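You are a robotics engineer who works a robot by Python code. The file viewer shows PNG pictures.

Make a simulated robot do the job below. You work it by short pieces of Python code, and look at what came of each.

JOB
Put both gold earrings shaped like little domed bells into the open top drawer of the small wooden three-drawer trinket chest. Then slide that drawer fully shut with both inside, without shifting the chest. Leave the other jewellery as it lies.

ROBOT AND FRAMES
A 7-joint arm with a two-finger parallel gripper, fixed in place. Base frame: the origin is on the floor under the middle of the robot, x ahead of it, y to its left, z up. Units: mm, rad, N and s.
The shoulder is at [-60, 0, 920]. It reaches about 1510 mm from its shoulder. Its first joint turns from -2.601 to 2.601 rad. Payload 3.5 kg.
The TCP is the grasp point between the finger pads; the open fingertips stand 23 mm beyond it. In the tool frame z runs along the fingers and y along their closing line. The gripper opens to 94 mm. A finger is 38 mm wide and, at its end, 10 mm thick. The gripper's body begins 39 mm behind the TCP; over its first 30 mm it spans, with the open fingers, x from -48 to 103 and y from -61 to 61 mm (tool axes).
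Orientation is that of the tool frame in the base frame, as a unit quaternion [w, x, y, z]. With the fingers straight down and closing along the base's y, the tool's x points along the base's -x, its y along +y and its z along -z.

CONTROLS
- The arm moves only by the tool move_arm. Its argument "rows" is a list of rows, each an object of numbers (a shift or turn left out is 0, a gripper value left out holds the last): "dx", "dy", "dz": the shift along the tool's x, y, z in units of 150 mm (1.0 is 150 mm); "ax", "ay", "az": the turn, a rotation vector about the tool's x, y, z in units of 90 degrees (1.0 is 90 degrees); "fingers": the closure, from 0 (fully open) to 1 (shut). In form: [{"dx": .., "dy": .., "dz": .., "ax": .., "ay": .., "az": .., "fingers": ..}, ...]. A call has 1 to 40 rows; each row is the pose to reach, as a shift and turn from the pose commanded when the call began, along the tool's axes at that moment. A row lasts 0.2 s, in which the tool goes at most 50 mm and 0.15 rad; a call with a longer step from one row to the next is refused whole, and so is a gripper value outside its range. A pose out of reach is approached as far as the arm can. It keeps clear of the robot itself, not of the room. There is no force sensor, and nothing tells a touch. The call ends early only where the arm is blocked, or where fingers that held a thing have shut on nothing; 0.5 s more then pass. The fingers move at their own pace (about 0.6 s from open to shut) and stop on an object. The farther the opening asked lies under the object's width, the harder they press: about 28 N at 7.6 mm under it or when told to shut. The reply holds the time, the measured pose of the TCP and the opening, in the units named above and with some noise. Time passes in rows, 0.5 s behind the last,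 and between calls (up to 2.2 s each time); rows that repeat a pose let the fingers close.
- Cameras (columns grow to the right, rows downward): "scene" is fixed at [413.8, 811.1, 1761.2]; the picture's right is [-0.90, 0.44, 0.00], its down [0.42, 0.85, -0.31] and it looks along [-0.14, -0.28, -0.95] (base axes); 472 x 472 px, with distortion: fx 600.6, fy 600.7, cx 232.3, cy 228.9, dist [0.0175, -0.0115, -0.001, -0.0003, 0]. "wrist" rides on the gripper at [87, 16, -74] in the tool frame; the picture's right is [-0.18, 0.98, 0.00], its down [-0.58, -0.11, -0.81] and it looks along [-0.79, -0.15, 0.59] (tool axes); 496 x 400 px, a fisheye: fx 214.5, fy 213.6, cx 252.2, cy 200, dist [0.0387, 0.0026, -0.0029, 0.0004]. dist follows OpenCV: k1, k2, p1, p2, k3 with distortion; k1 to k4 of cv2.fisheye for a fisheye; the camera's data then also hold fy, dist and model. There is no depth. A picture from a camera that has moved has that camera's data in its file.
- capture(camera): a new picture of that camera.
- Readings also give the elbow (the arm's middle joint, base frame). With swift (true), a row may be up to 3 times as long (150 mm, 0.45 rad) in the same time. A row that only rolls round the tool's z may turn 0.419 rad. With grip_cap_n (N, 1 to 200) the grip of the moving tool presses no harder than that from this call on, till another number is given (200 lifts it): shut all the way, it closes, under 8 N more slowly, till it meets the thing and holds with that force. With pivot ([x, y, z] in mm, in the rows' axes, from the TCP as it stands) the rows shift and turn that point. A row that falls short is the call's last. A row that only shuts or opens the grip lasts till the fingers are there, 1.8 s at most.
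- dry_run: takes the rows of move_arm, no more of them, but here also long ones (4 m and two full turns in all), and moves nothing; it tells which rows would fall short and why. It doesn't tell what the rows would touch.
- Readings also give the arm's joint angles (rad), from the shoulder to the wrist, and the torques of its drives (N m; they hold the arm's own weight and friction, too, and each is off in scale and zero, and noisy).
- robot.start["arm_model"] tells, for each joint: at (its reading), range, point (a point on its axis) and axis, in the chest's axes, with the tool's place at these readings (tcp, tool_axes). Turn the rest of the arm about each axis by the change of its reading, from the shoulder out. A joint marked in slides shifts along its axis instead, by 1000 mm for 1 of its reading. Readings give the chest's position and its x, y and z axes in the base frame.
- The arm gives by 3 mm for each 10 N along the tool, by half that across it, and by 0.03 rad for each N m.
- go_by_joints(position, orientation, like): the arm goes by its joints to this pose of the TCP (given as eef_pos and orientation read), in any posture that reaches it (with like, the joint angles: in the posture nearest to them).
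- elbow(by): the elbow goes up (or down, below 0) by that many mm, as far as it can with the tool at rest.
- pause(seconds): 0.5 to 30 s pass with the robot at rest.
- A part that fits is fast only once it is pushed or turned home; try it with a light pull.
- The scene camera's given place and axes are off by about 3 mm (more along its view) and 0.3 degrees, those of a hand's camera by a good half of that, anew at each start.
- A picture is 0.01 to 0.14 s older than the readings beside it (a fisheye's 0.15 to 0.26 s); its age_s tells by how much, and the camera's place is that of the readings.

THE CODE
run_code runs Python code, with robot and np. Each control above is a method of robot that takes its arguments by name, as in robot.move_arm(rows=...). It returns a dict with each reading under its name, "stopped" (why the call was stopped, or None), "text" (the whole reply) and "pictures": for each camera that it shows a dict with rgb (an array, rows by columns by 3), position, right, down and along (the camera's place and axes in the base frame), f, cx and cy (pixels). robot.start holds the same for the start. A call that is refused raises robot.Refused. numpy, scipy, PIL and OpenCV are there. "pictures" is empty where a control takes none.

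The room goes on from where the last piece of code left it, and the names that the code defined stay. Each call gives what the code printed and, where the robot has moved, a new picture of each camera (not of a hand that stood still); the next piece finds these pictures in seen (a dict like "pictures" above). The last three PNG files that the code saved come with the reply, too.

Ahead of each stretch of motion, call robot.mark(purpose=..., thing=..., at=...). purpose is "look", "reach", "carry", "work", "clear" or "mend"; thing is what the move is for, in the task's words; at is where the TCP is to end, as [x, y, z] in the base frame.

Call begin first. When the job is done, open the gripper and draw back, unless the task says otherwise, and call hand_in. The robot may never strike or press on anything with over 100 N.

Request:
begin()

```text
The code runs in /workdir/runs/start0.
clock: 0.0
eef_pos: [96.4, 894.9, 1122.8]
orientation: [-0.001, 0.0, 1.0, -0.001]
grip_width: 93.8
joint angles: [-1.396, 1.965, 0.183, 0.258, 0.0, -1.965, 1.396]
joint torques: [-2.06, 25.64, 13.2, 13.97, -0.26, -0.47, 0.29]
elbow: [78.0, 803.5, 1256.8]
chest position: [-60.9, 2.0, 920.0]
chest axes: [[1.0, 0.0004, 0.0006], [-0.0004, 1.0, -0.0017], [-0.0006, 0.0017, 1.0]]
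at 0 s; pictures: scene, wrist
```

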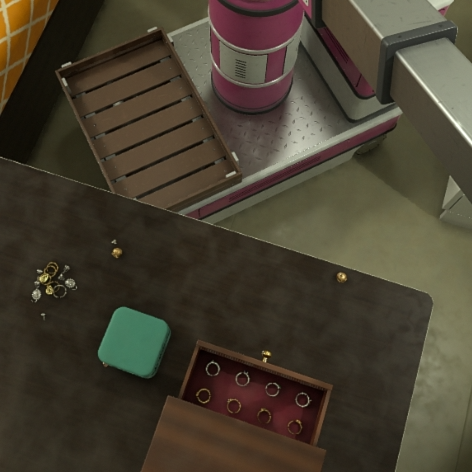

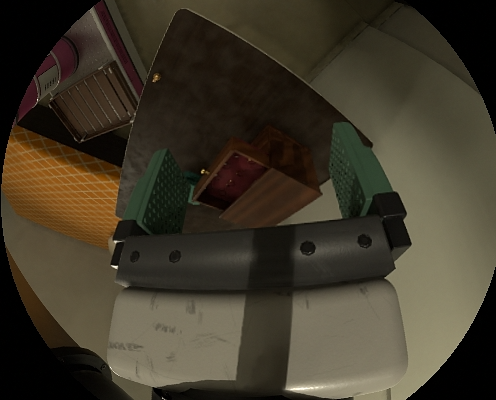

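```python
import cv2, PIL.Image as I
s=robot.start
for k,v in s.items():
    if k!='pictures': print(k,v)
for c,p in s['pictures'].items():
    print(c,{k:v for k,v in p.items() if k!='rgb'})
def save(a,name,box=None,sc=3):
    if box: a=a[box[1]:box[3],box[0]:box[2]]
    a=cv2.resize(np.clip(a,0,255).astype(np.uint8),None,fx=sc,fy=sc,interpolation=cv2.INTER_CUBIC)
    I.fromarray(a).save(name)
save(s['pictures']['scene']['rgb'],'a.png',sc=2.5)
save(s['pictures']['wrist']['rgb'],'b.png',sc=2.5)
```

```text
stopped None
text clock: 0.0
eef_pos: [96.4, 894.9, 1122.8]
orientation: [-0.001, 0.0, 1.0, -0.001]
grip_width: 93.8
joint angles: [-1.396, 1.965, 0.183, 0.258, 0.0, -1.965, 1.396]
joint torques: [-2.06, 25.64, 13.2, 13.97, -0.26, -0.47, 0.29]
elbow: [78.0, 803.5, 1256.8]
chest position: [-60.9, 2.0, 920.0]
chest axes: [[1.0, 0.0004, 0.0006], [-0.0004, 1.0, -0.0017], [-0.0006, 0.0017, 1.0]]
clock 0.0
eef_pos [96.4, 894.9, 1122.8]
orientation [-0.001, 0.0, 1.0, -0.001]
grip_width 93.8
joint angles [-1.396, 1.965, 0.183, 0.258, 0.0, -1.965, 1.396]
joint torques [-2.06, 25.64, 13.2, 13.97, -0.26, -0.47, 0.29]
elbow [78.0, 803.5, 1256.8]
chest position [-60.9, 2.0, 920.0]
chest axes [[1.0, 0.0004, 0.0006], [-0.0004, 1.0, -0.0017], [-0.0006, 0.0017, 1.0]]
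arm_model {'at': [-1.39679, 1.96542, 0.18291, 0.25866, 0.00017, -1.96472, 1.39644], 'range': [[-2.56563, 2.56563], [0.66323, 2.40855], [0.0, 0.40143], [0.0, 0.40143], [-2.86234, 2.86234], [-2.00713, 2.00713], [-3.00197, 3.00197]], 'point': [[0.5, -1.3, -129.1], [0.6, -1.5, 0.9], [97.0, 546.2, 233.6], [141.6, 799.5, 341.2], [141.6, 799.5, 341.2], [157.6, 890.3, 379.8], [157.6, 890.5, 314.8]], 'axis': [[-0.0006, 0.0017, -1.0], [0.9849, -0.1731, -0.0009], [0.16, 0.9085, 0.3859], [0.16, 0.9085, 0.3859], [0.16, 0.9085, 0.3859], [0.9849, -0.173, -0.001], [-0.0006, 0.0024, -1.0]], 'slides': [False, False, True, True, False, False, False], 'tcp': [157.5, 890.7, 207.8], 'tool_axes': [[-1.0, -0.0004, 0.0006], [-0.0004, 1.0, 0.0024], [-0.0006, 0.0024, -1.0]]}
scene {'position': array([ 413.8,  811.1, 1761.2]), 'right': array([-0.8957,  0.4446,  0.    ]), 'down': array([ 0.4221,  0.8503, -0.3143]), 'along': array([-0.1398, -0.2816, -0.9493]), 'f': 600.6, 'cx': 232.3, 'cy': 228.9, 'fy': 600.7, 'dist': array([ 0.0175, -0.0115, -0.001 , -0.0003,  0.    ]), 'model': 'radial', 'age_s': 0.107}
wrist {'position': array([   8.9,  908.6, 1197.1]), 'right': array([ 0.1834,  0.9831, -0.0016]), 'down': array([ 0.5824, -0.1073,  0.8059]), 'along': array([ 0.792 , -0.1487, -0.5922]), 'f': 214.5, 'cx': 252.2, 'cy': 200.0, 'fy': 213.6, 'dist': array([ 0.0387,  0.0026, -0.0029,  0.0004]), 'model': 'fisheye', 'age_s': 0.199}
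at 0 s; pictures: a.png, b.png
```

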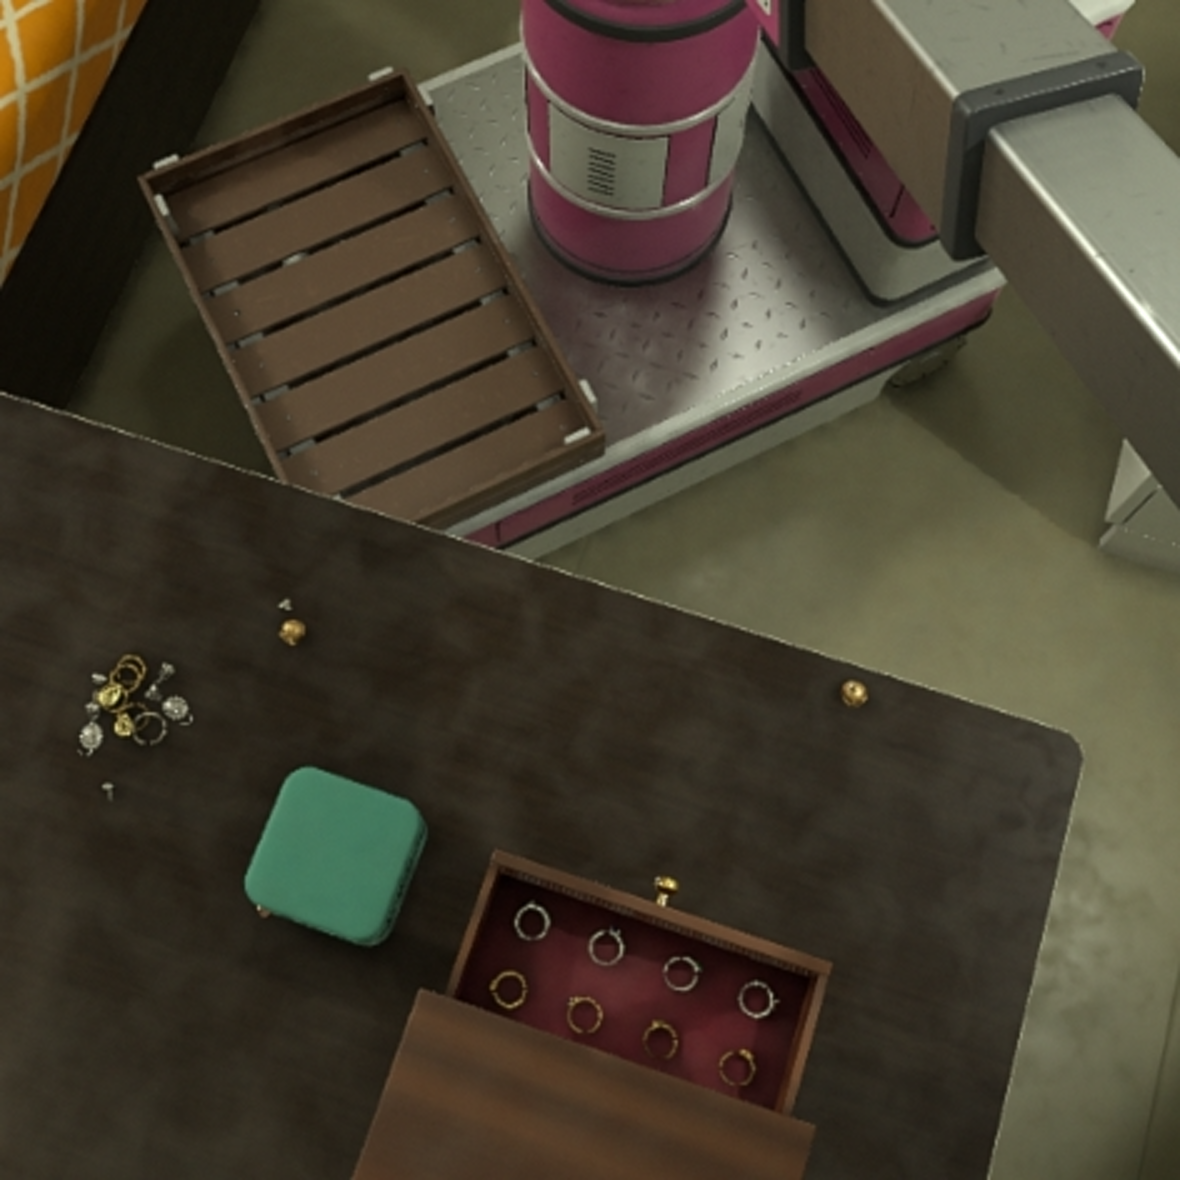

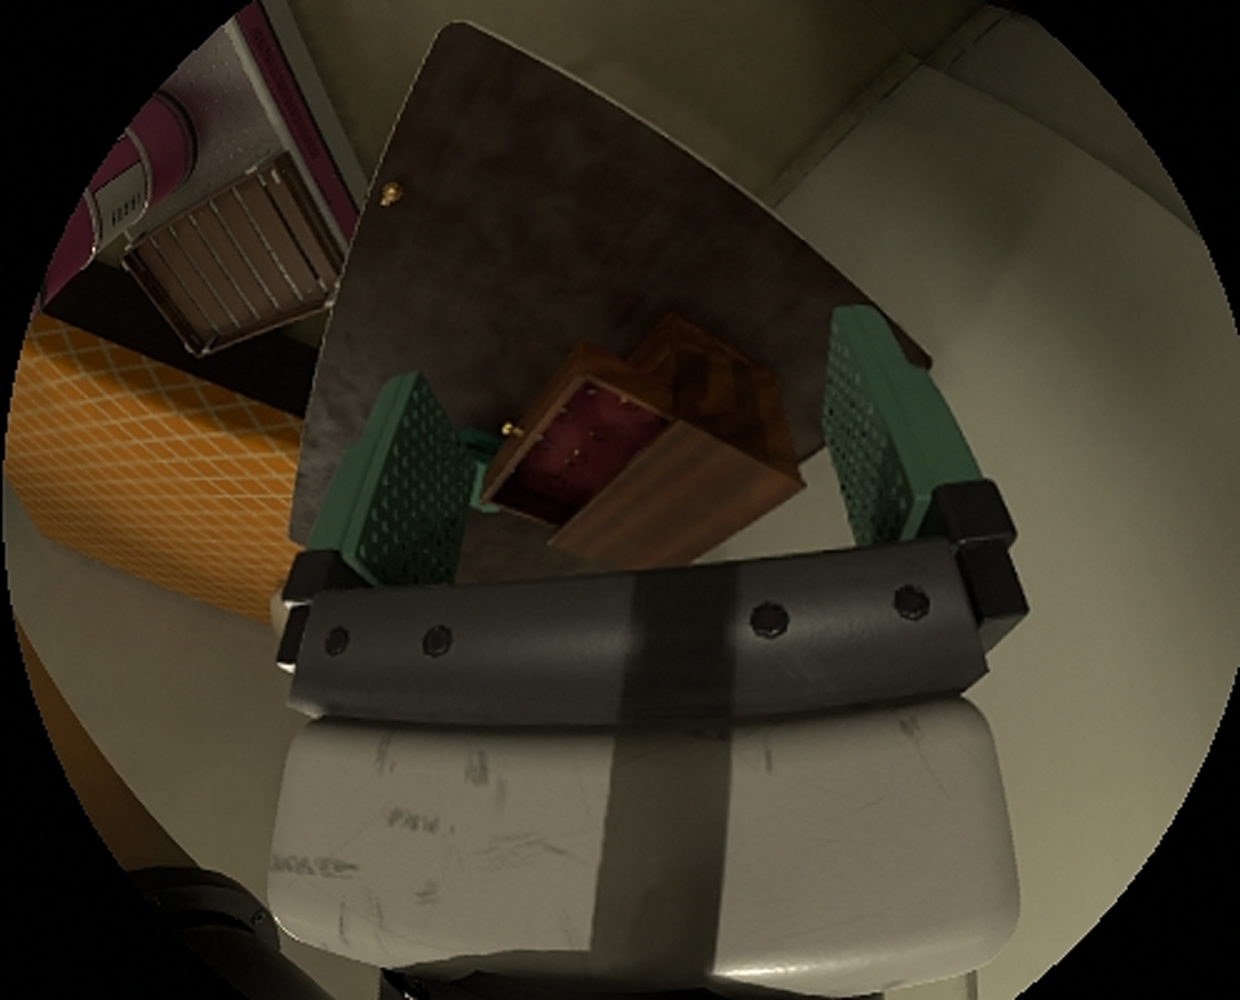

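```python
def cap(c,n=6):
    ps=[robot.capture(camera=c) for _ in range(n)]
    p=dict(ps[-1]['pictures'][c])
    p['rgb']=np.mean([q['pictures'][c]['rgb'].astype(float) for q in ps],0)
    for k in ['position','right','down','along']:
        p[k]=np.mean([q['pictures'][c][k] for q in ps],0)
    print(ps[-1]['text'])
    return p
S0=cap('scene');W0=cap('wrist')
def KK(p): return np.array([[p['f'],0,p['cx']],[0,p['fy'],p['cy']],[0,0,1.]])
def RR(p): return np.array([p['right'],p['down'],p['along']]).T
def ray(p,uv):
    u=np.array([[uv]],float)
    if p['model']=='fisheye':
        x=(uv[0]-p['cx'])/p['f'];y=(uv[1]-p['cy'])/p['fy'];td=np.hypot(x,y);t=td;k=p['dist']
        for _ in range(30): t=td/(1+k[0]*t**2+k[1]*t**4+k[2]*t**6+k[3]*t**8)
        d=np.array([x/td*np.sin(t),y/td*np.sin(t),np.cos(t)])
    else:
        x=cv2.undistortPoints(u,KK(p),p['dist'])[0,0]; d=np.array([x[0],x[1],1])
    d=RR(p)@d
    return np.array(p['position'],float),d/np.linalg.norm(d)
def proj(p,X):
    d=RR(p).T@(np.array(X,float)-p['position'])
    if p['model']=='fisheye':
        r=np.hypot(d[0],d[1]);t=np.arctan2(r,d[2]);k=p['dist'];td=t*(1+k[0]*t**2+k[1]*t**4+k[2]*t**6+k[3]*t**8)
        return np.array([p['cx']+p['f']*td*d[0]/r,p['cy']+p['fy']*td*d[1]/r])
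    return cv2.projectPoints(d[None],np.zeros(3),np.zeros(3),KK(p),p['dist'])[0][0,0]
def tri(*obs):
    A=np.zeros((3,3));b=np.zeros(3);rs=[ray(*o) for o in obs]
    for o,d in rs:
        M=np.eye(3)-np.outer(d,d);A+=M;b+=M@o
    X=np.linalg.solve(A,b)
    return X.round(1),[round(float(np.linalg.norm(np.cross(X-o,d))),1) for o,d in rs]
def onz(p,uv,z):
    o,d=ray(p,uv);return (o+d*(z-o[2])/d[2]).round(1)
def zoom(p,name,box,sc=8,g=0.7,pts=(),step=10):
    a=255*(np.clip(p['rgb'],0,255)/255.)**g
    a=a[box[1]:box[3],box[0]:box[2]]
    a=np.clip(cv2.resize(a.astype(np.float32),None,fx=sc,fy=sc,interpolation=cv2.INTER_CUBIC),0,255).astype(np.uint8).copy()
    for x in range(-(-box[0]//step)*step,box[2],step):
        X=int((x-box[0]+.5)*sc);cv2.line(a,(X,0),(X,8),(0,255,255),1);cv2.putText(a,str(x),(X-12,20),0,.38,(0,255,255),1)
    for y in range(-(-box[1]//step)*step,box[3],step):
        Y=int((y-box[1]+.5)*sc);cv2.line(a,(0,Y),(8,Y),(0,255,255),1);cv2.putText(a,str(y),(10,Y+4),0,.38,(0,255,255),1)
    for q in pts:
        if len(q)==3:q=proj(p,q)
        cv2.circle(a,(int((q[0]-box[0]+.5)*sc),int((q[1]-box[1]+.5)*sc)),2,(0,255,0),-1)
    if name: I.fromarray(a).save(name)
    return a
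a=np.hstack([zoom(S0,None,(100,234,132,266),16),zoom(S0,None,(325,261,357,293),16)])
b=np.hstack([zoom(S0,None,(22,250,86,314),8),zoom(W0,None,(140,61,172,93),16)])
I.fromarray(np.vstack([a,b])).save('a.png')
zoom(S0,'b.png',(135,330,345,472),6)
zoom(W0,'c.png',(180,115,335,240),8);
```

```text
taken
taken
at 0 s; pictures: a.png, b.png, c.png
```

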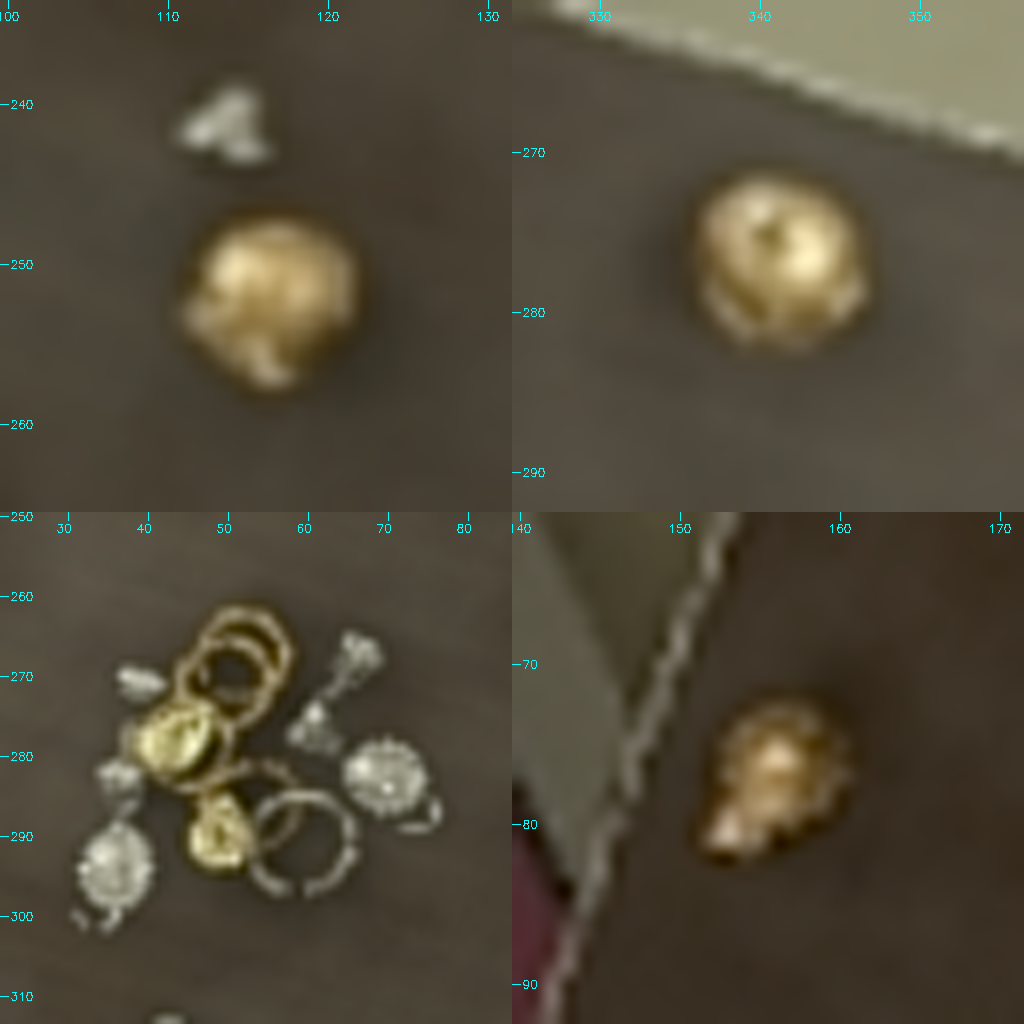

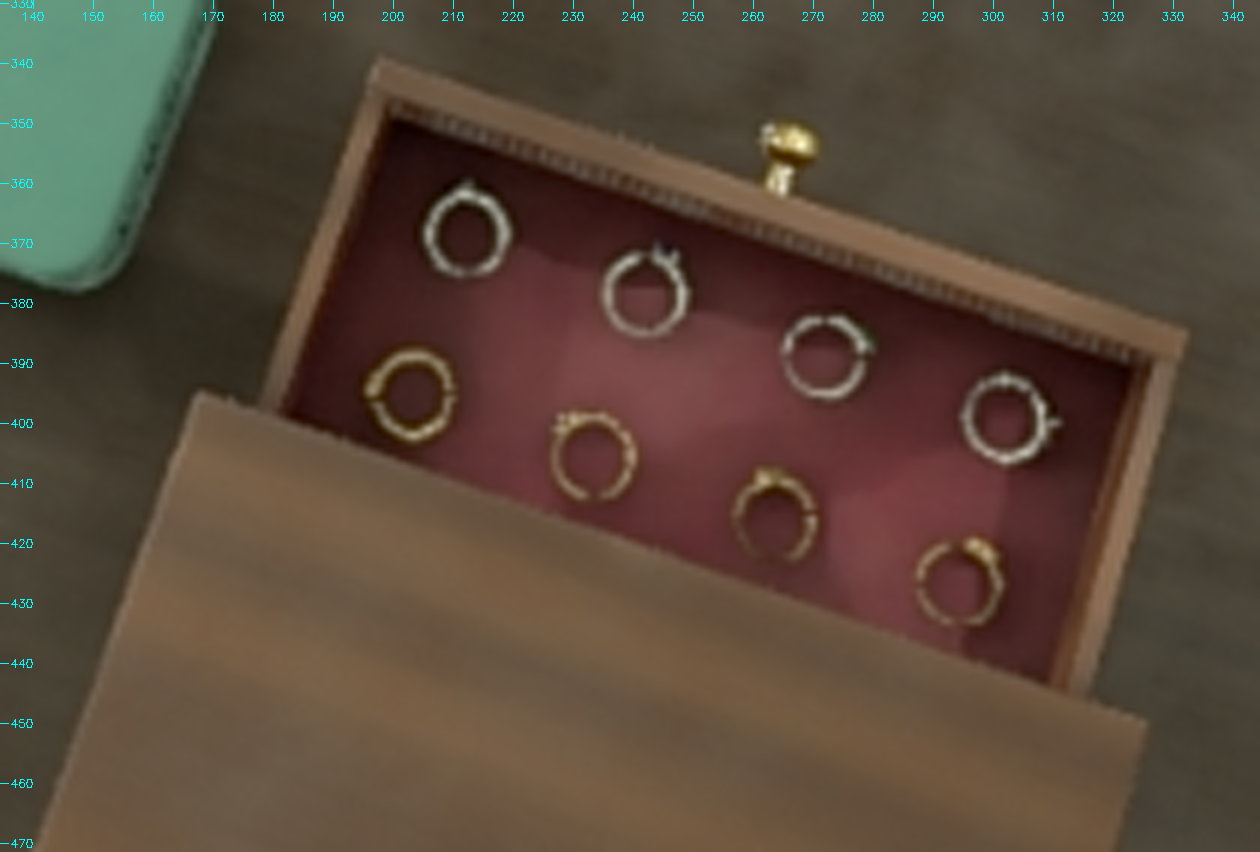

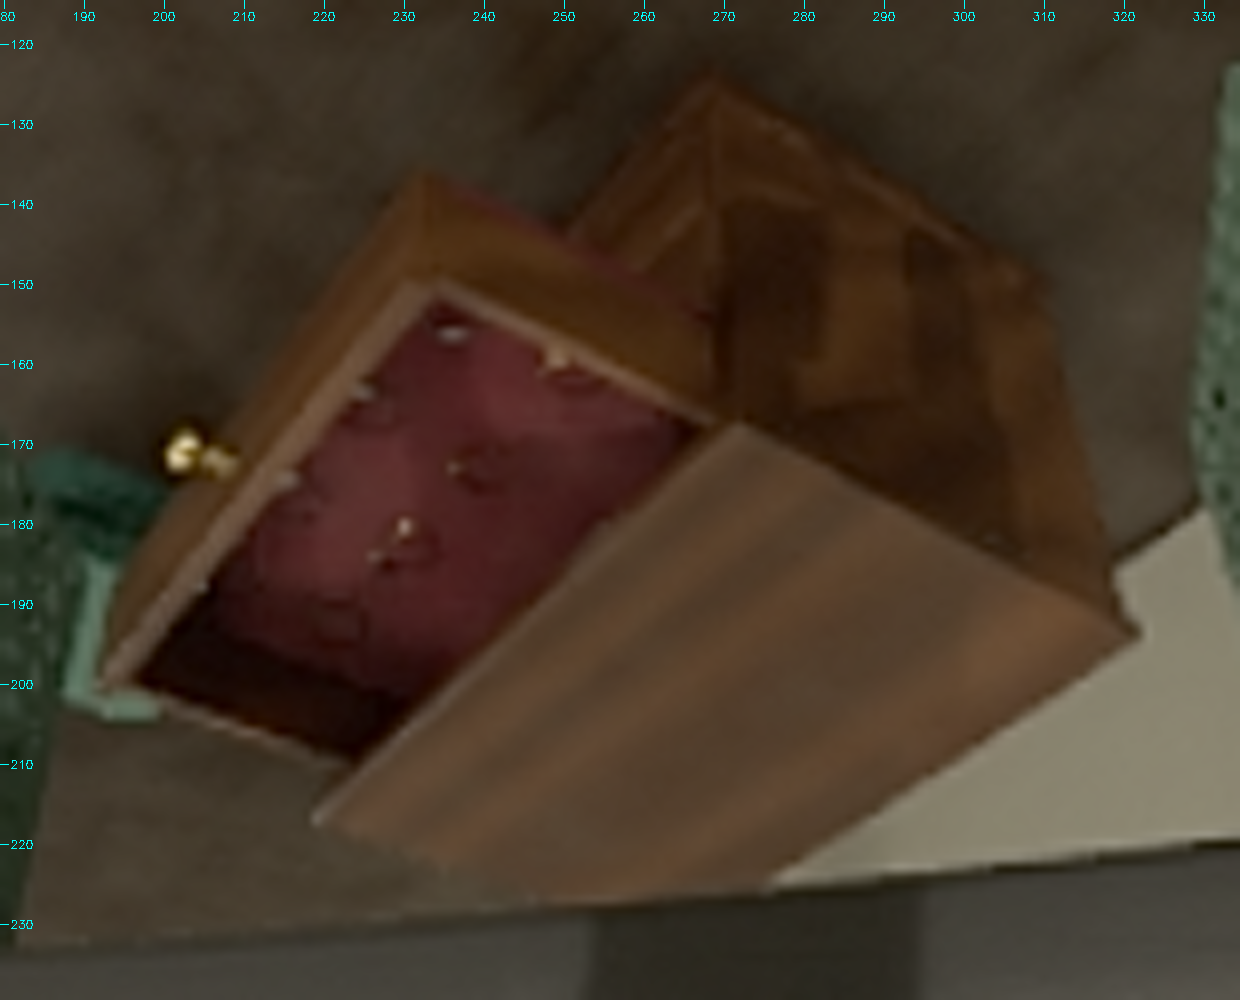

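```python
pairs={'bell':((341.3,277),(156.3,77)),'belltop':((340.7,275),(153.2,80.6)),'knob':((266.2,353.2),(202.5,171)),
'drFL':((332.5,384.5),(230.3,149.7)),'drFR':((197.7,338.8),(191.5,200.3)),'topL':((325.8,449.7),(271.7,167)),'topR':((167.3,394.7),(218.3,217)),
'ring':((263.7,415.8),(239.7,173.7)),'ring2':((233.3,405.6),(230.5,183.5)),'ring3':((203.3,395.3),(222,192)),'tabcorner':((430.5,295.5),(181,9))}
for k,(a,b) in pairs.items(): print(k,tri((S0,a),(W0,b)))
```

```text
bell (array([129.4, 669.2, 735. ]), [2.5, 2.5])
belltop (array([131.9, 666.8, 749.3]), [3.5, 3.5])
knob (array([322.3, 738.5, 867.4]), [1.7, 1.7])
drFL (array([260.5, 820.5, 885.3]), [1.4, 1.4])
drFR (array([403.8, 677.9, 881.9]), [0.8, 0.8])
topL (array([312.6, 891.6, 893.5]), [0.7, 0.7])
topR (array([474.7, 729.8, 894. ]), [1.8, 1.8])
ring (array([365. , 814.1, 850.2]), [2.3, 2.3])
ring2 (array([398.1, 782.2, 847.6]), [1.9, 1.9])
ring3 (array([431.1, 749.5, 844.3]), [1.9, 1.9])
tabcorner (array([  4.4, 768.4, 722.5]), [0.6, 0.6])
at 0 s; pictures: none, as the robot has not moved
```

```python
from scipy.spatial.transform import Rotation as Ro
from scipy.interpolate import CubicSpline
R0=np.diag([-1.,1,-1])
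def Ry(deg): return Ro.from_euler('z',deg,degrees=True).as_matrix()@R0
cmd={'p':np.array([96.4,894.9,1122.8]),'yaw':0.,'w':94.}
U=np.array([1,-1,0])/2**.5;V=np.array([1,1,0])/2**.5;Z=np.array([0,0,1.])
def uvz(p): return np.array([p@U,p@V,p[2]]).round(1)
def bez(P,n=400):
    from math import comb
    P=np.array(P,float);m=len(P)-1;t=np.linspace(0,1,n)[:,None]
    return sum(comb(m,i)*t**i*(1-t)**(m-i)*P[i] for i in range(m+1))
def plan(path,yaw=None,w=None,vmax=42,nmin=2,turn=(0,1),grip=(0,1)):
    path=np.array(path,float);L=np.r_[0,np.cumsum(np.linalg.norm(np.diff(path,axis=0),axis=1))]
    yaw=cmd['yaw'] if yaw is None else yaw
    n=max(nmin,int(np.ceil(1.5*L[-1]/vmax)))
    while True:
        t=np.arange(1,n+1)/n;sv=3*t**2-2*t**3
        ys=cmd['yaw']+(yaw-cmd['yaw'])*np.clip((sv-turn[0])/(turn[1]-turn[0]),0,1)
        if np.abs(np.diff(np.r_[cmd['yaw'],ys])).max()<8.2: break
        n+=1
    Rc=Ry(cmd['yaw']);rows=[]
    for s_,y in zip(sv,ys):
        p=np.array([np.interp(s_*L[-1],L,path[:,i]) for i in range(3)])
        d=Rc.T@(p-cmd['p'])/150
        r=dict(dx=float(d[0]),dy=float(d[1]),dz=float(d[2]),az=float(-(y-cmd['yaw'])/90))
        if w is not None: r['fingers']=float(1-(cmd['w']+(w-cmd['w'])*np.clip((s_-grip[0])/(grip[1]-grip[0]),0,1))/94)
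        rows.append(r)
    return rows,dict(p=path[-1].copy(),yaw=yaw,w=cmd['w'] if w is None else w)
def go(path,cap_n=None,**k):
    rows,new=plan(path,**k)
    r=robot.move_arm(rows=rows,**({'grip_cap_n':cap_n} if cap_n else {}))
    cmd.update(new);print(len(rows),'rows; cmd',cmd);print(r['text']);return r
print(onz(S0,(116.6,252.3),735),onz(S0,(113.6,241.5),729))
T=np.array([129,669,815.])
path=bez([cmd['p'],T+[0,20,120],T])
print(robot.dry_run(rows=plan(path,yaw=45,w=44)[0])['text'])
robot.mark(purpose='reach',thing='first gold bell earring',at=[129,669,754])
r=go(path,yaw=45,w=44)
```

```text
[466.2 454.6 735. ] [463.4 431.5 729. ]
every row is in reach
14 rows; cmd {'p': array([129., 669., 815.]), 'yaw': 45, 'w': 44}
clock: 3.9
eef_pos: [129.3, 665.9, 816.7]
orientation: [-0.002, -0.384, 0.923, -0.001]
grip_width: 43.9
joint angles: [-1.292, 1.672, 0.044, 0.112, 0.002, -1.674, 0.503]
joint torques: [-2.15, 19.26, 3.05, 5.3, -0.21, -0.58, 0.26]
elbow: [104.8, 572.0, 980.7]
joints allow a turn about the tool's z of: [2.443, -3.491]
chest position: [-60.9, 1.7, 920.1]
chest axes: [[1.0, 0.0, 0.0006], [0.0, 1.0, -0.0013], [-0.0006, 0.0013, 1.0]]
at 4 s; pictures: scene, wrist
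```

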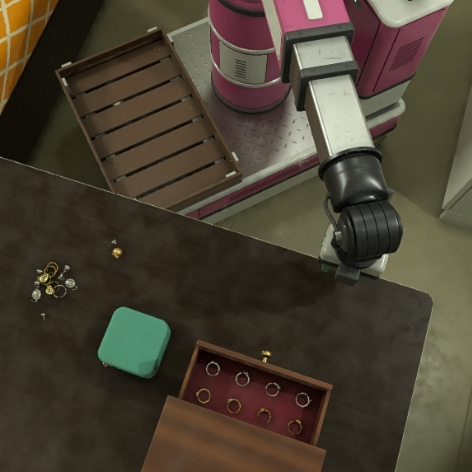

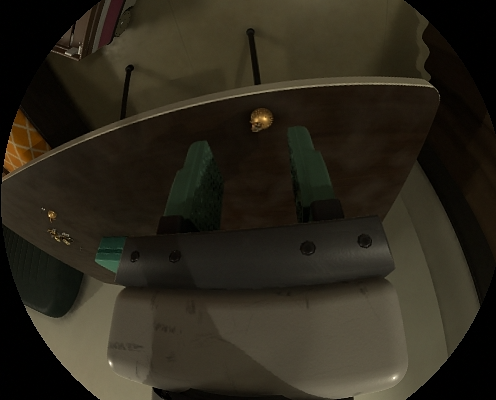

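```python
W1=cap('wrist');S1=cap('scene')
print({k:v for k,v in W1.items() if k!='rgb'}); print(seen['wrist']['position'])
print(robot.capture(camera='wrist').keys())
zoom(W1,'a.png',(180,90,330,180),8,pts=[(129,669,728),(129,669,750)])
zoom(W1,'b.png',(30,195,90,255),14)
zoom(W1,'c.png',(242,100,282,140),22,step=5);
```

```text
taken
taken
{'position': array([ 56.8, 616.5, 891.3]), 'right': array([-0.5676,  0.8233, -0.0018]), 'down': array([0.4876, 0.3379, 0.805 ]), 'along': array([ 0.6634,  0.456 , -0.5932]), 'f': 214.5, 'cx': 252.2, 'cy': 200.0, 'fy': 213.6, 'dist': array([ 0.0387,  0.0026, -0.0029,  0.0004]), 'model': 'fisheye', 'age_s': 0.198}
[ 56.8 616.5 891.3]
dict_keys(['stopped', 'text', 'taken', 'pictures'])
at 4 s; pictures: a.png, b.png, c.png
```

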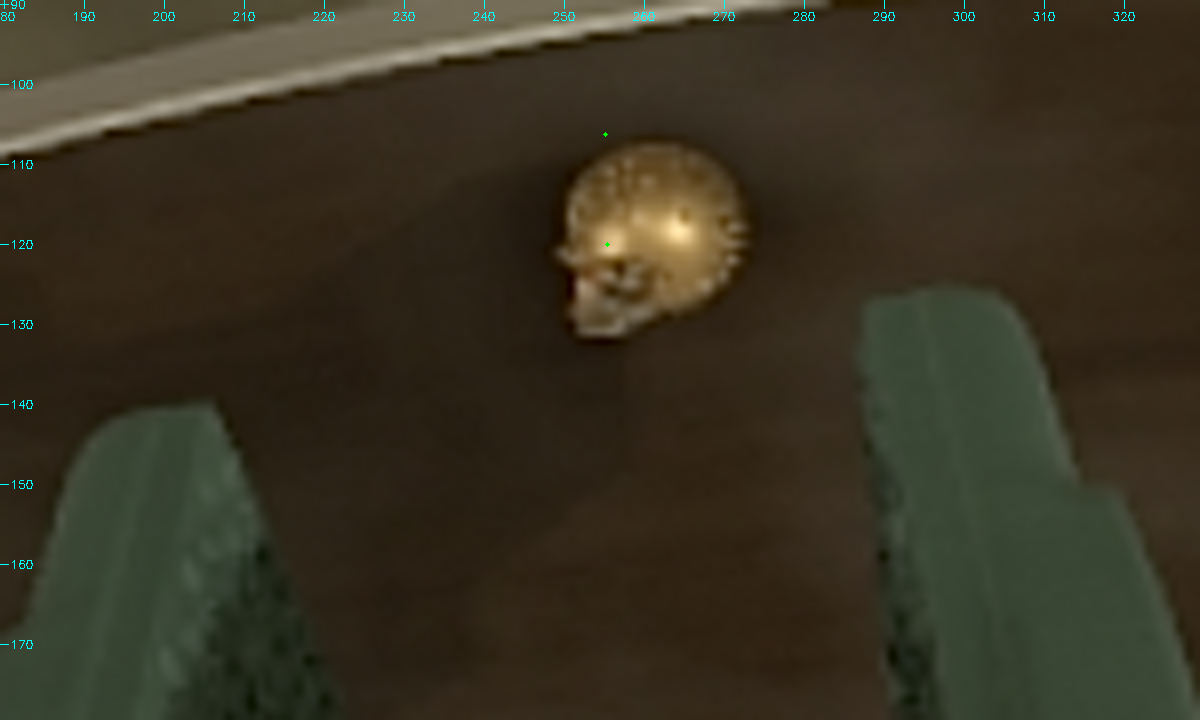

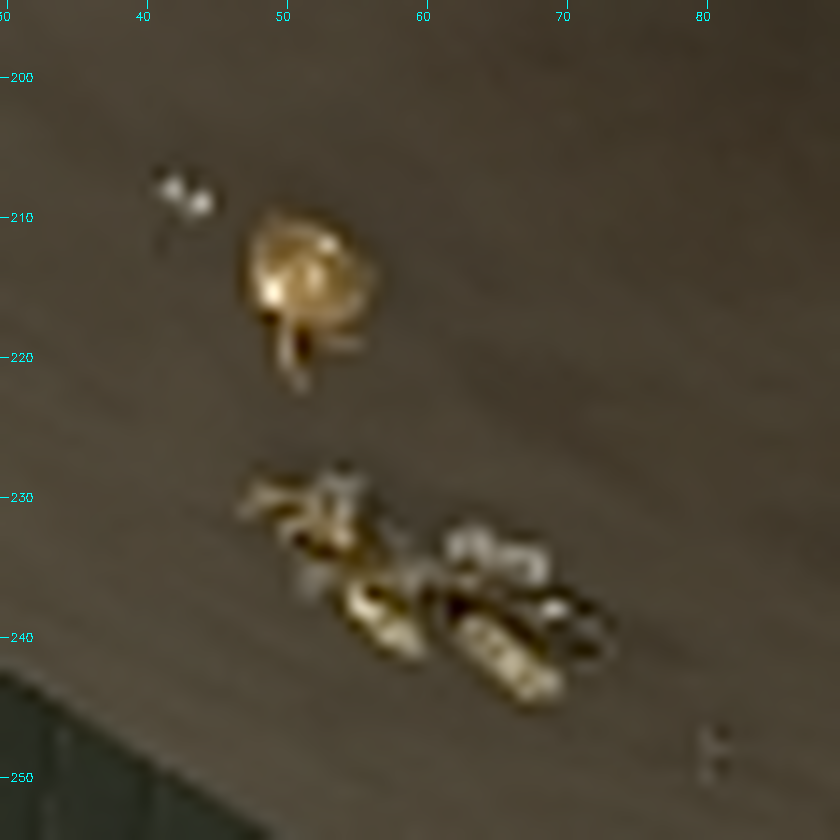

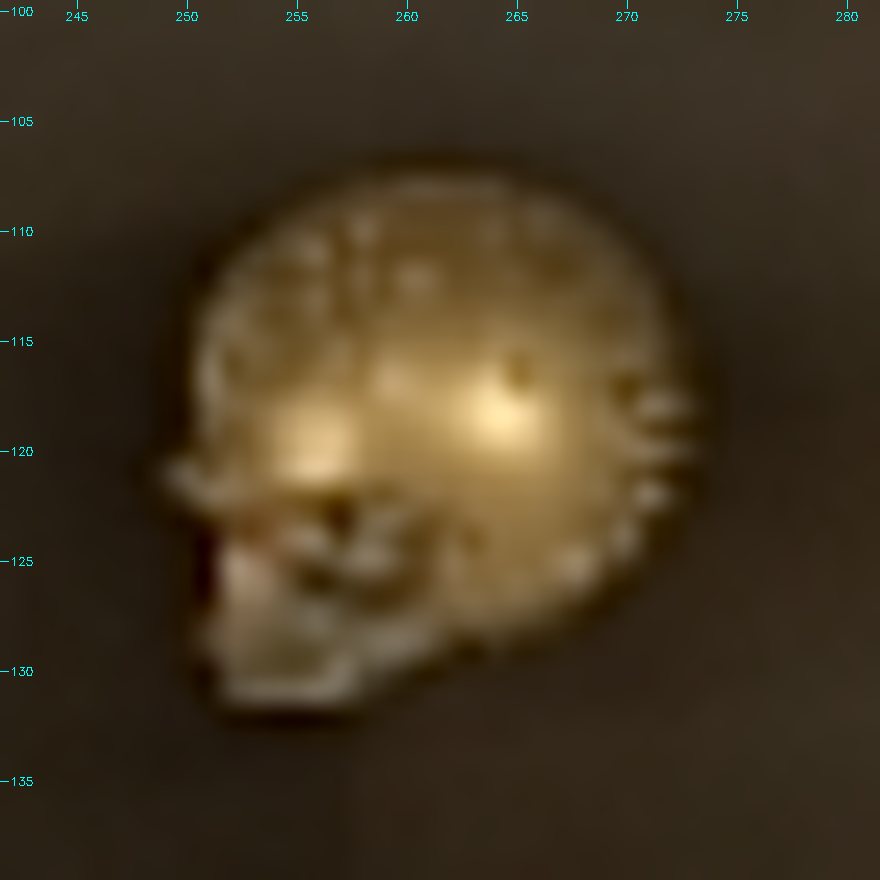

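```python
from scipy.optimize import least_squares
def adj(p,x):
    q=dict(p);R=RR(p);q['position']=p['position']+R@x[:3];R=R@Ro.from_rotvec(x[3:6]).as_matrix()
    q['right'],q['down'],q['along']=R.T;return q
views={'S':S0,'W0':W0,'W1':W1}
obs={k:{'S':a,'W0':b} for k,(a,b) in pairs.items() if k not in('tabcorner','belltop')}
obs['bell']['W1']=(261.3,118)
obs['bell2']={'S':(116.6,252.3),'W1':(51.5,214)}
obs['stud']={'S':(113.6,241.5),'W1':(42.8,208.8)}
obs['stud2']={'S':(43.2,315.8),'W1':(80.5,248.2)}
obs['oval1']={'S':(69.8,282.7),'W1':(65,234.3)}
obs['oval2']={'S':(36,293.8),'W1':(66,241.7)}
def BA(show=True):
    names=list(obs);ws=[v for v in views if v!='S']
    X0=np.array([tri(*[(views[v],uv) for v,uv in obs[k].items()])[0] for k in names])
    n0=12+6*len(ws)
    def cams(x):
        c={'S':adj(views['S'],x[:6])}
        for i,v in enumerate(ws): c[v]=adj(views[v],x[6:12]+x[12+6*i:18+6*i])
        return c
    sig=np.r_[2,2,4,[.004]*3,[1.3]*3,[.0025]*3,np.tile([.4,.4,.4,.0015,.0015,.0015],len(ws))]
    def f(x):
        c=cams(x);X=x[n0:].reshape(-1,3);res=[x[:n0]/sig]
        for k,P in zip(names,X):
            for v,uv in obs[k].items(): res.append((proj(c[v],P)-uv)/.5)
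        return np.concatenate(res)
    o=least_squares(f,np.r_[np.zeros(n0),X0.ravel()],x_scale=np.r_[sig,np.ones(X0.size)],loss='soft_l1',f_scale=2)
    c=cams(o.x);X=dict(zip(names,o.x[n0:].reshape(-1,3)));sd=np.sqrt(np.diag(np.linalg.inv(o.jac.T@o.jac)))[n0:].reshape(-1,3)
    if show:
        print(o.x[:12].round(4))
        for k,e in zip(names,sd): print(k,X[k].round(1),uvz(X[k]),e.round(1),[float(np.linalg.norm(proj(c[v],X[k])-uv).round(1)) for v,uv in obs[k].items()])
    return c,X,o.x
C,X,xx=BA()
def Rq(r): q=r['orientation'];return Ro.from_quat([q[1],q[2],q[3],q[0]]).as_matrix()
r1=r
for uv,y in [((206.5,139.8),-22),((287,127),22)]:
  for cam in (W1,C['W1']):
    o,d=ray(cam,uv);o=Rq(r).T@(o-r['eef_pos']);d=Rq(r).T@d
    print((o+d*(23-o[2])/d[2]).round(1),(o+d*(y-o[1])/d[1]).round(1))
zoom(W1,'a.png',(0,0,496,400),2.5,step=50);
```

```text
[ 8.9550e-01 -5.4180e-01  1.2425e+00  2.1000e-03  5.3000e-03  1.3000e-03
  2.4630e-01  5.0500e-02 -1.8700e-02 -5.0000e-04  1.7000e-03 -2.0000e-04]
bell [126.8 673.5 745.7] [-386.6  566.   745.7] [1.2 1.4 2.5] [0.2, 0.2, 0.1]
knob [317.7 740.6 872.7] [-299.   748.4  872.7] [1.5 1.5 2.8] [0.0, 0.0]
drFL [256.4 821.9 891. ] [-399.9  762.5  891. ] [1.5 1.5 2.7] [0.1, 0.1]
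drFR [398.5 679.8 886.6] [-198.9  762.5  886.6] [1.7 1.6 2.9] [0.3, 0.7]
topL [308.  892.  898.7] [-412.9  848.6  898.7] [1.6 1.6 2.7] [0.1, 0.2]
topR [469.1 731.6 898.2] [-185.6  849.1  898.2] [1.9 1.5 3. ] [0.0, 0.0]
ring [360.1 815.8 855.7] [-322.3  831.5  855.7] [1.7 1.6 3. ] [0.3, 0.6]
ring2 [392.9 783.9 853. ] [-276.5  832.2  853. ] [1.7 1.6 3.1] [0.1, 0.2]
ring3 [425.6 751.4 849.6] [-230.4  832.3  849.6] [1.8 1.6 3.2] [0.0, 0.1]
bell2 [458.2 458.6 745.9] [-3.000e-01  6.483e+02  7.459e+02] [2.1 1.8 2.4] [0.0, 0.0]
stud [455.4 438.1 744.5] [ 12.3 631.8 744.5] [2.1 1.9 2.5] [0.4, 0.5]
stud2 [613.2 505.4 744.7] [ 76.2 791.  744.7] [2.5 2.  2.8] [0.3, 0.5]
oval1 [551.9 472.1 744. ] [ 56.4 724.1 744. ] [2.4 1.9 2.6] [0.1, 0.1]
oval2 [611.  464.3 743. ] [103.8 760.3 743. ] [2.6 2.  2.8] [0.0, 0.0]
[ 17.8 -22.8  23. ] [ 19.3 -22.   20.9]
[ 17.6 -22.5  23. ] [ 18.5 -22.   21.9]
[18.1 22.8 23. ] [26.8 22.  10.6]
[17.9 23.2 23. ] [30.6 22.   5. ]
at 4 s; pictures: a.png
```

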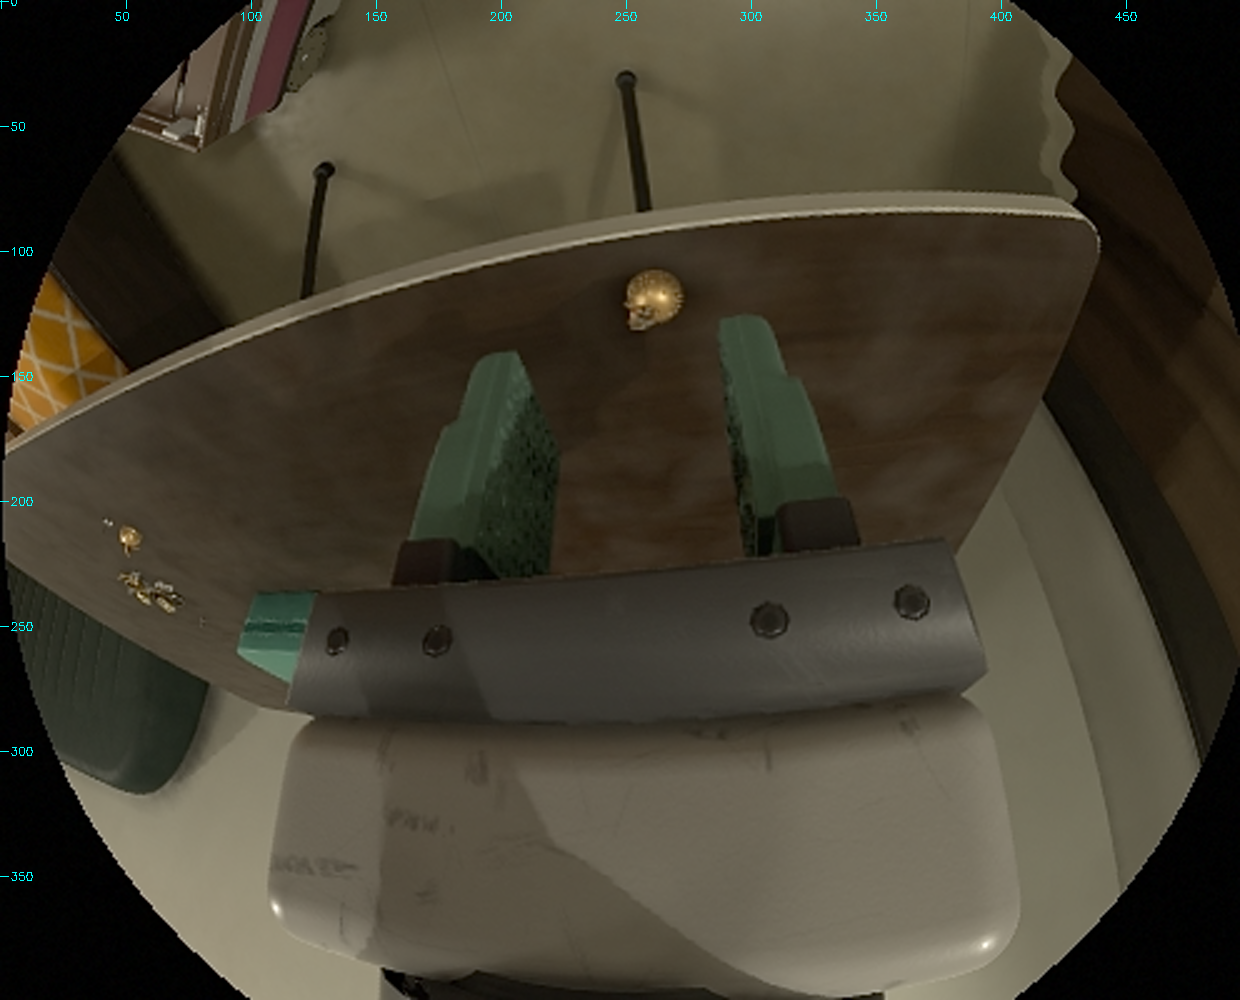

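```python
off=np.array(r['eef_pos'])-cmd['p']
T=np.array([126.8,673.5,776.])-off
r=go(bez([cmd['p'],T+[0,0,20],T]),nmin=3)
W2=cap('wrist');r2=r
q=proj(W2,X['bell']).astype(int);print(q)
zoom(W2,'a.png',(180,100,330,190),8,pts=[X['bell']])
q2=proj(W2,X['bell2']).astype(int)
zoom(W2,'b.png',(q2[0]-20,q2[1]-20,q2[0]+45,q2[1]+45),14,step=5)
zoom(W2,'c.png',(q[0]-22,q[1]-22,q[0]+22,q[1]+26),20,step=5);
```

```text
3 rows; cmd {'p': array([126.5, 676.6, 774.3]), 'yaw': 45, 'w': 44}
clock: 5.7
eef_pos: [126.3, 674.0, 777.1]
orientation: [-0.002, -0.384, 0.923, -0.001]
grip_width: 43.9
joint angles: [-1.3, 1.613, 0.045, 0.113, 0.002, -1.616, 0.511]
joint torques: [-1.83, 19.25, 1.83, 3.34, -0.25, -0.57, 0.2]
elbow: [98.5, 577.7, 949.1]
joints allow a turn about the tool's z of: [2.443, -3.491]
chest position: [-60.9, 1.7, 920.1]
chest axes: [[1.0, 0.0, 0.0006], [0.0, 1.0, -0.0013], [-0.0006, 0.0013, 1.0]]
taken
[251 148]
at 6 s; pictures: scene, wrist, a.png, b.png, c.png
```

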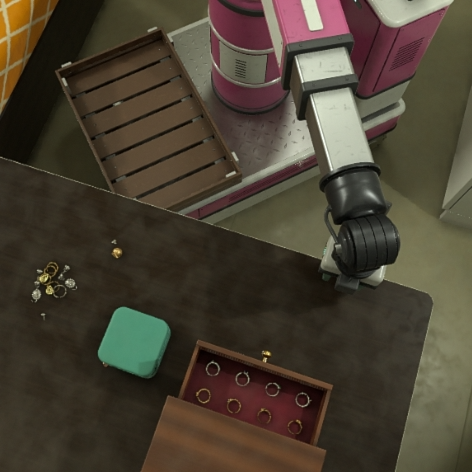

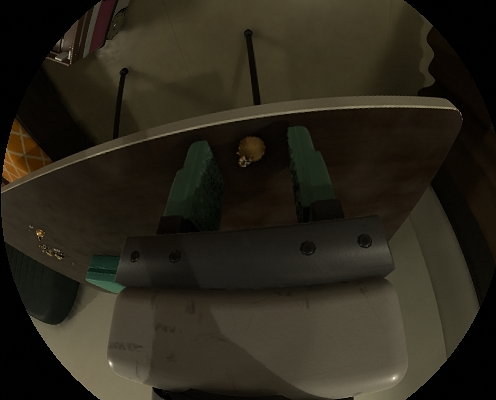

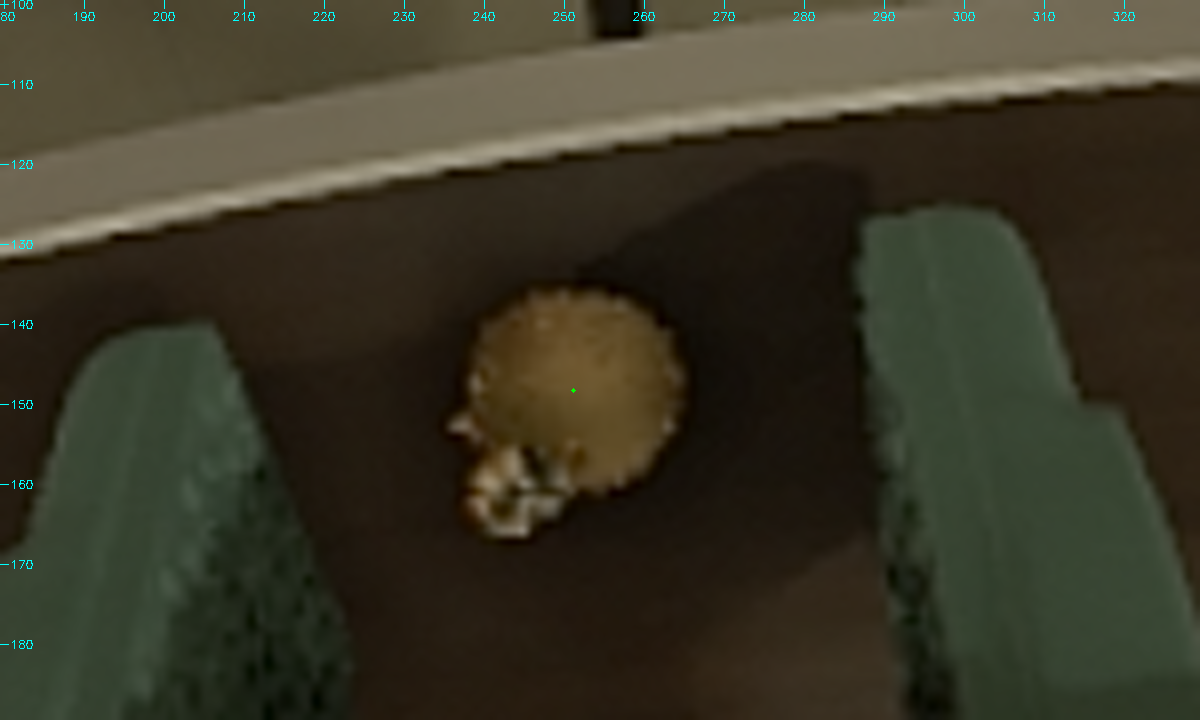

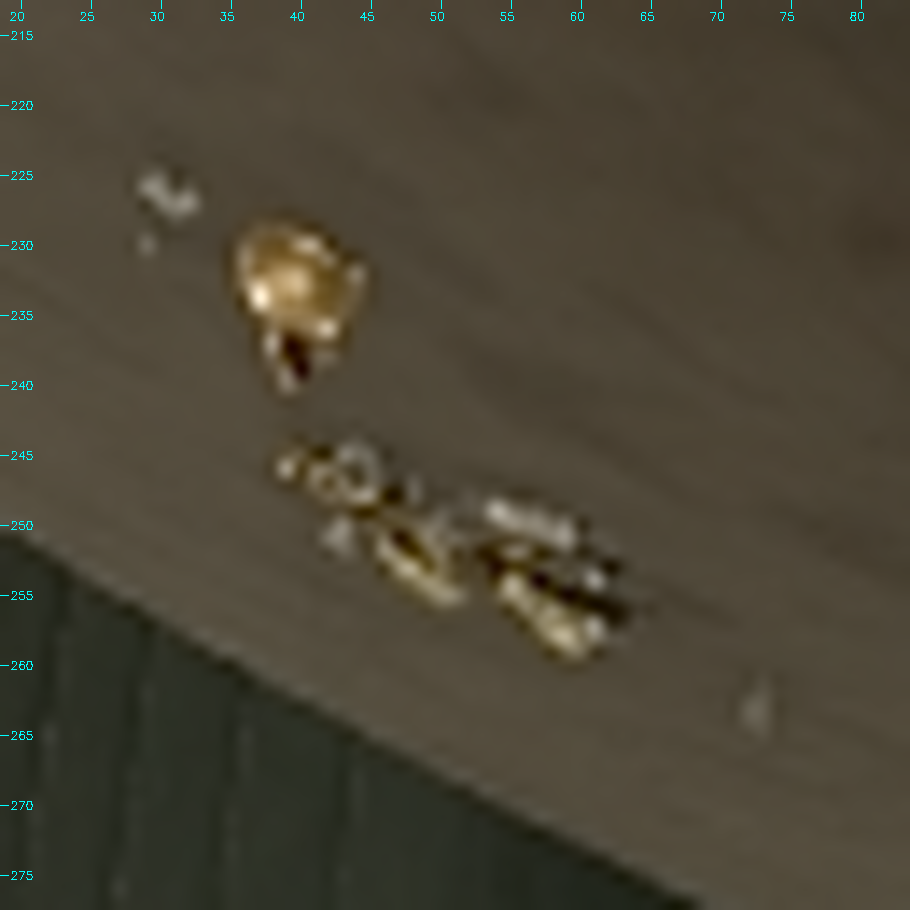

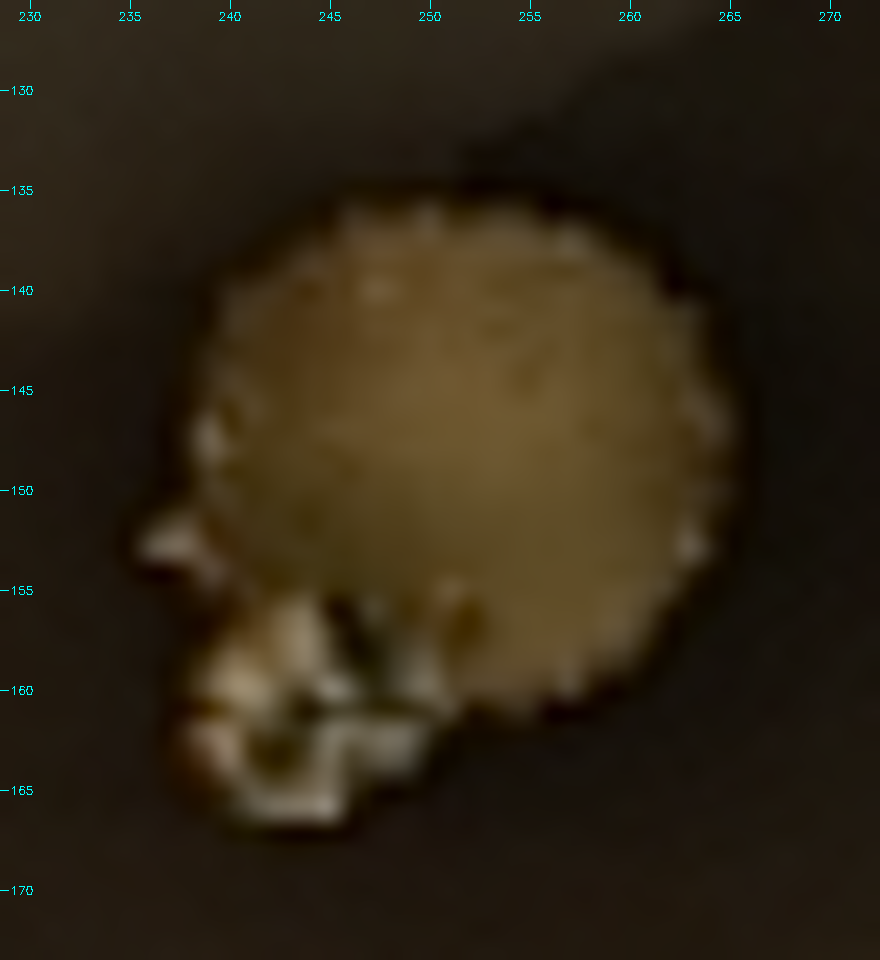

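```python
from scipy.ndimage import map_coordinates, gaussian_filter1d
views['W2']=W2
obs['bell']['W2']=(251.4,148.3);obs['bell2']['W2']=(39.8,232.5);obs['stud']['W2']=(30.5,226.7);obs['stud2']['W2']=(72.5,263);obs['oval1']['W2']=(56.5,249.7)
obs['post']={'W1':(249.7,121),'W2':(236.8,152.7)}
obs['belltop']={'W1':(255.7,127),'W2':(244.2,161),'W0':(153.2,80.6)}
C,X,xx=BA()
def edgepts(p,A,B,inside,n=25,rad=5,sign=-1,ch=None):
    g=p['rgb'].mean(2) if ch is None else p['rgb']@np.array(ch);out=[]
    for t in np.linspace(0,1,n):
        P=A+(B-A)*t;q=proj(p,P);tg=proj(p,P+(B-A)*.001)-q;tg/=np.linalg.norm(tg);nn=np.array([-tg[1],tg[0]])
        if (proj(p,P+inside)-q)@nn<0: nn=-nn
        s_=np.arange(-rad,rad,.1)
        pr=np.mean([map_coordinates(g,[(q[1]+s_*nn[1]+k*tg[1]),(q[0]+s_*nn[0]+k*tg[0])],order=1) for k in(-2,-1,0,1,2)],0)
        d=gaussian_filter1d(pr,5,order=1)*sign
        out.append(q+nn*s_[np.argmax(d)])
    return np.array(out)
A=onz(C['S'],(415,289),741);B=onz(C['S'],(240,233),741)
print(uvz(A),uvz(B))
for v in views:
    e=edgepts(C[v],A,B,V,rad=4)
    for z in (735,740,745):
        P=np.array([uvz(onz(C[v],q,z)) for q in e]);c=np.polyfit(P[:,0]+386,P[:,1],1);print(v,z,c.round(3),np.std(P[:,1]-np.polyval(c,P[:,0]+386)).round(2))
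A=onz(C['S'],(430.5,315),741);B=onz(C['S'],(417,375),741)
print(uvz(A),uvz(B))
for v in views:
    e=edgepts(C[v],A,B,U,rad=4)
    print(v,[np.median([uvz(onz(C[v],q,z))[0] for q in e]) for z in (735,740,745)])
```

```text
[ 8.8540e-01 -5.1290e-01  1.1218e+00  1.4000e-03  5.5000e-03  8.0000e-04
  4.3900e-01 -1.4820e-01 -2.7450e-01 -5.0000e-04  2.2000e-03  3.0000e-04]
bell [126.7 674.1 745.2] [-387.1  566.2  745.2] [1.2 1.4 2.1] [0.3, 0.1, 0.3, 0.2]
knob [317.8 741.3 872.4] [-299.4  748.9  872.4] [1.5 1.5 2.6] [0.0, 0.0]
drFL [256.4 822.6 890.7] [-400.3  762.9  890.7] [1.4 1.5 2.5] [0.1, 0.1]
drFR [398.6 680.4 886.3] [-199.3  763.   886.3] [1.7 1.5 2.8] [0.3, 0.7]
topL [308.  892.7 898.5] [-413.4  849.   898.5] [1.6 1.6 2.5] [0.1, 0.2]
topR [469.2 732.3 897.9] [-186.   849.6  897.9] [1.8 1.5 2.8] [0.0, 0.0]
ring [360.2 816.5 855.5] [-322.7  832.   855.5] [1.6 1.5 2.8] [0.3, 0.6]
ring2 [393.  784.6 852.7] [-276.9  832.7  852.7] [1.7 1.5 2.9] [0.1, 0.2]
ring3 [425.7 752.1 849.2] [-230.8  832.8  849.2] [1.8 1.5 3. ] [0.0, 0.1]
bell2 [458.6 459.1 744.5] [-4.000e-01  6.489e+02  7.445e+02] [2.1 1.7 2.1] [0.1, 0.1, 0.3]
stud [455.8 438.5 742.6] [ 12.3 632.4 742.6] [2.1 1.7 2.1] [0.5, 0.3, 0.4]
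stud2 [613.6 505.4 743.6] [ 76.5 791.2 743.6] [2.5 1.8 2.4] [0.7, 0.3, 0.6]
oval1 [552.5 472.5 741.7] [ 56.5 724.8 741.7] [2.3 1.7 2.3] [0.1, 0.4, 0.5]
oval2 [611.5 464.6 741.5] [103.8 761.  741.5] [2.5 1.9 2.6] [0.0, 0.1]
post [130.8 666.2 750.9] [-378.6  563.6  750.9] [2.2 1.7 3.4] [0.1, 0.0]
belltop [128.8 670.4 757.8] [-382.9  565.1  757.8] [1.3 1.4 2.1] [0.3, 0.2, 0.2]
[-513.6  545.1  741. ] [-194.3  544.6  741. ]
S 735 [2.00000e-03 5.43633e+02] 0.15
S 740 [2.00000e-03 5.45192e+02] 0.16
S 745 [2.00000e-03 5.46756e+02] 0.15
W0 735 [3.00000e-03 5.44726e+02] 0.32
W0 740 [3.00000e-03 5.45866e+02] 0.32
W0 745 [2.00000e-03 5.46982e+02] 0.32
W1 735 [  0.    548.933] 0.07
W1 740 [  0.    546.615] 0.07
W1 745 [  0.    544.266] 0.06
W2 735 [-1.00000e-03  5.50595e+02] 0.06
W2 740 [-1.0000e-03  5.4756e+02] 0.06
W2 745 [-1.00000e-03  5.44511e+02] 0.06
[-548.9  581.1  741. ] [-549.3  686.2  741. ]
S [np.float64(-549.5), np.float64(-548.1), np.float64(-546.9)]
W0 [np.float64(-548.0), np.float64(-549.0), np.float64(-549.9)]
W1 [np.float64(-556.7), np.float64(-551.6), np.float64(-546.5)]
W2 [np.float64(-555.6), np.float64(-549.0), np.float64(-542.4)]
at 6 s; pictures: none, as the robot has not moved
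```

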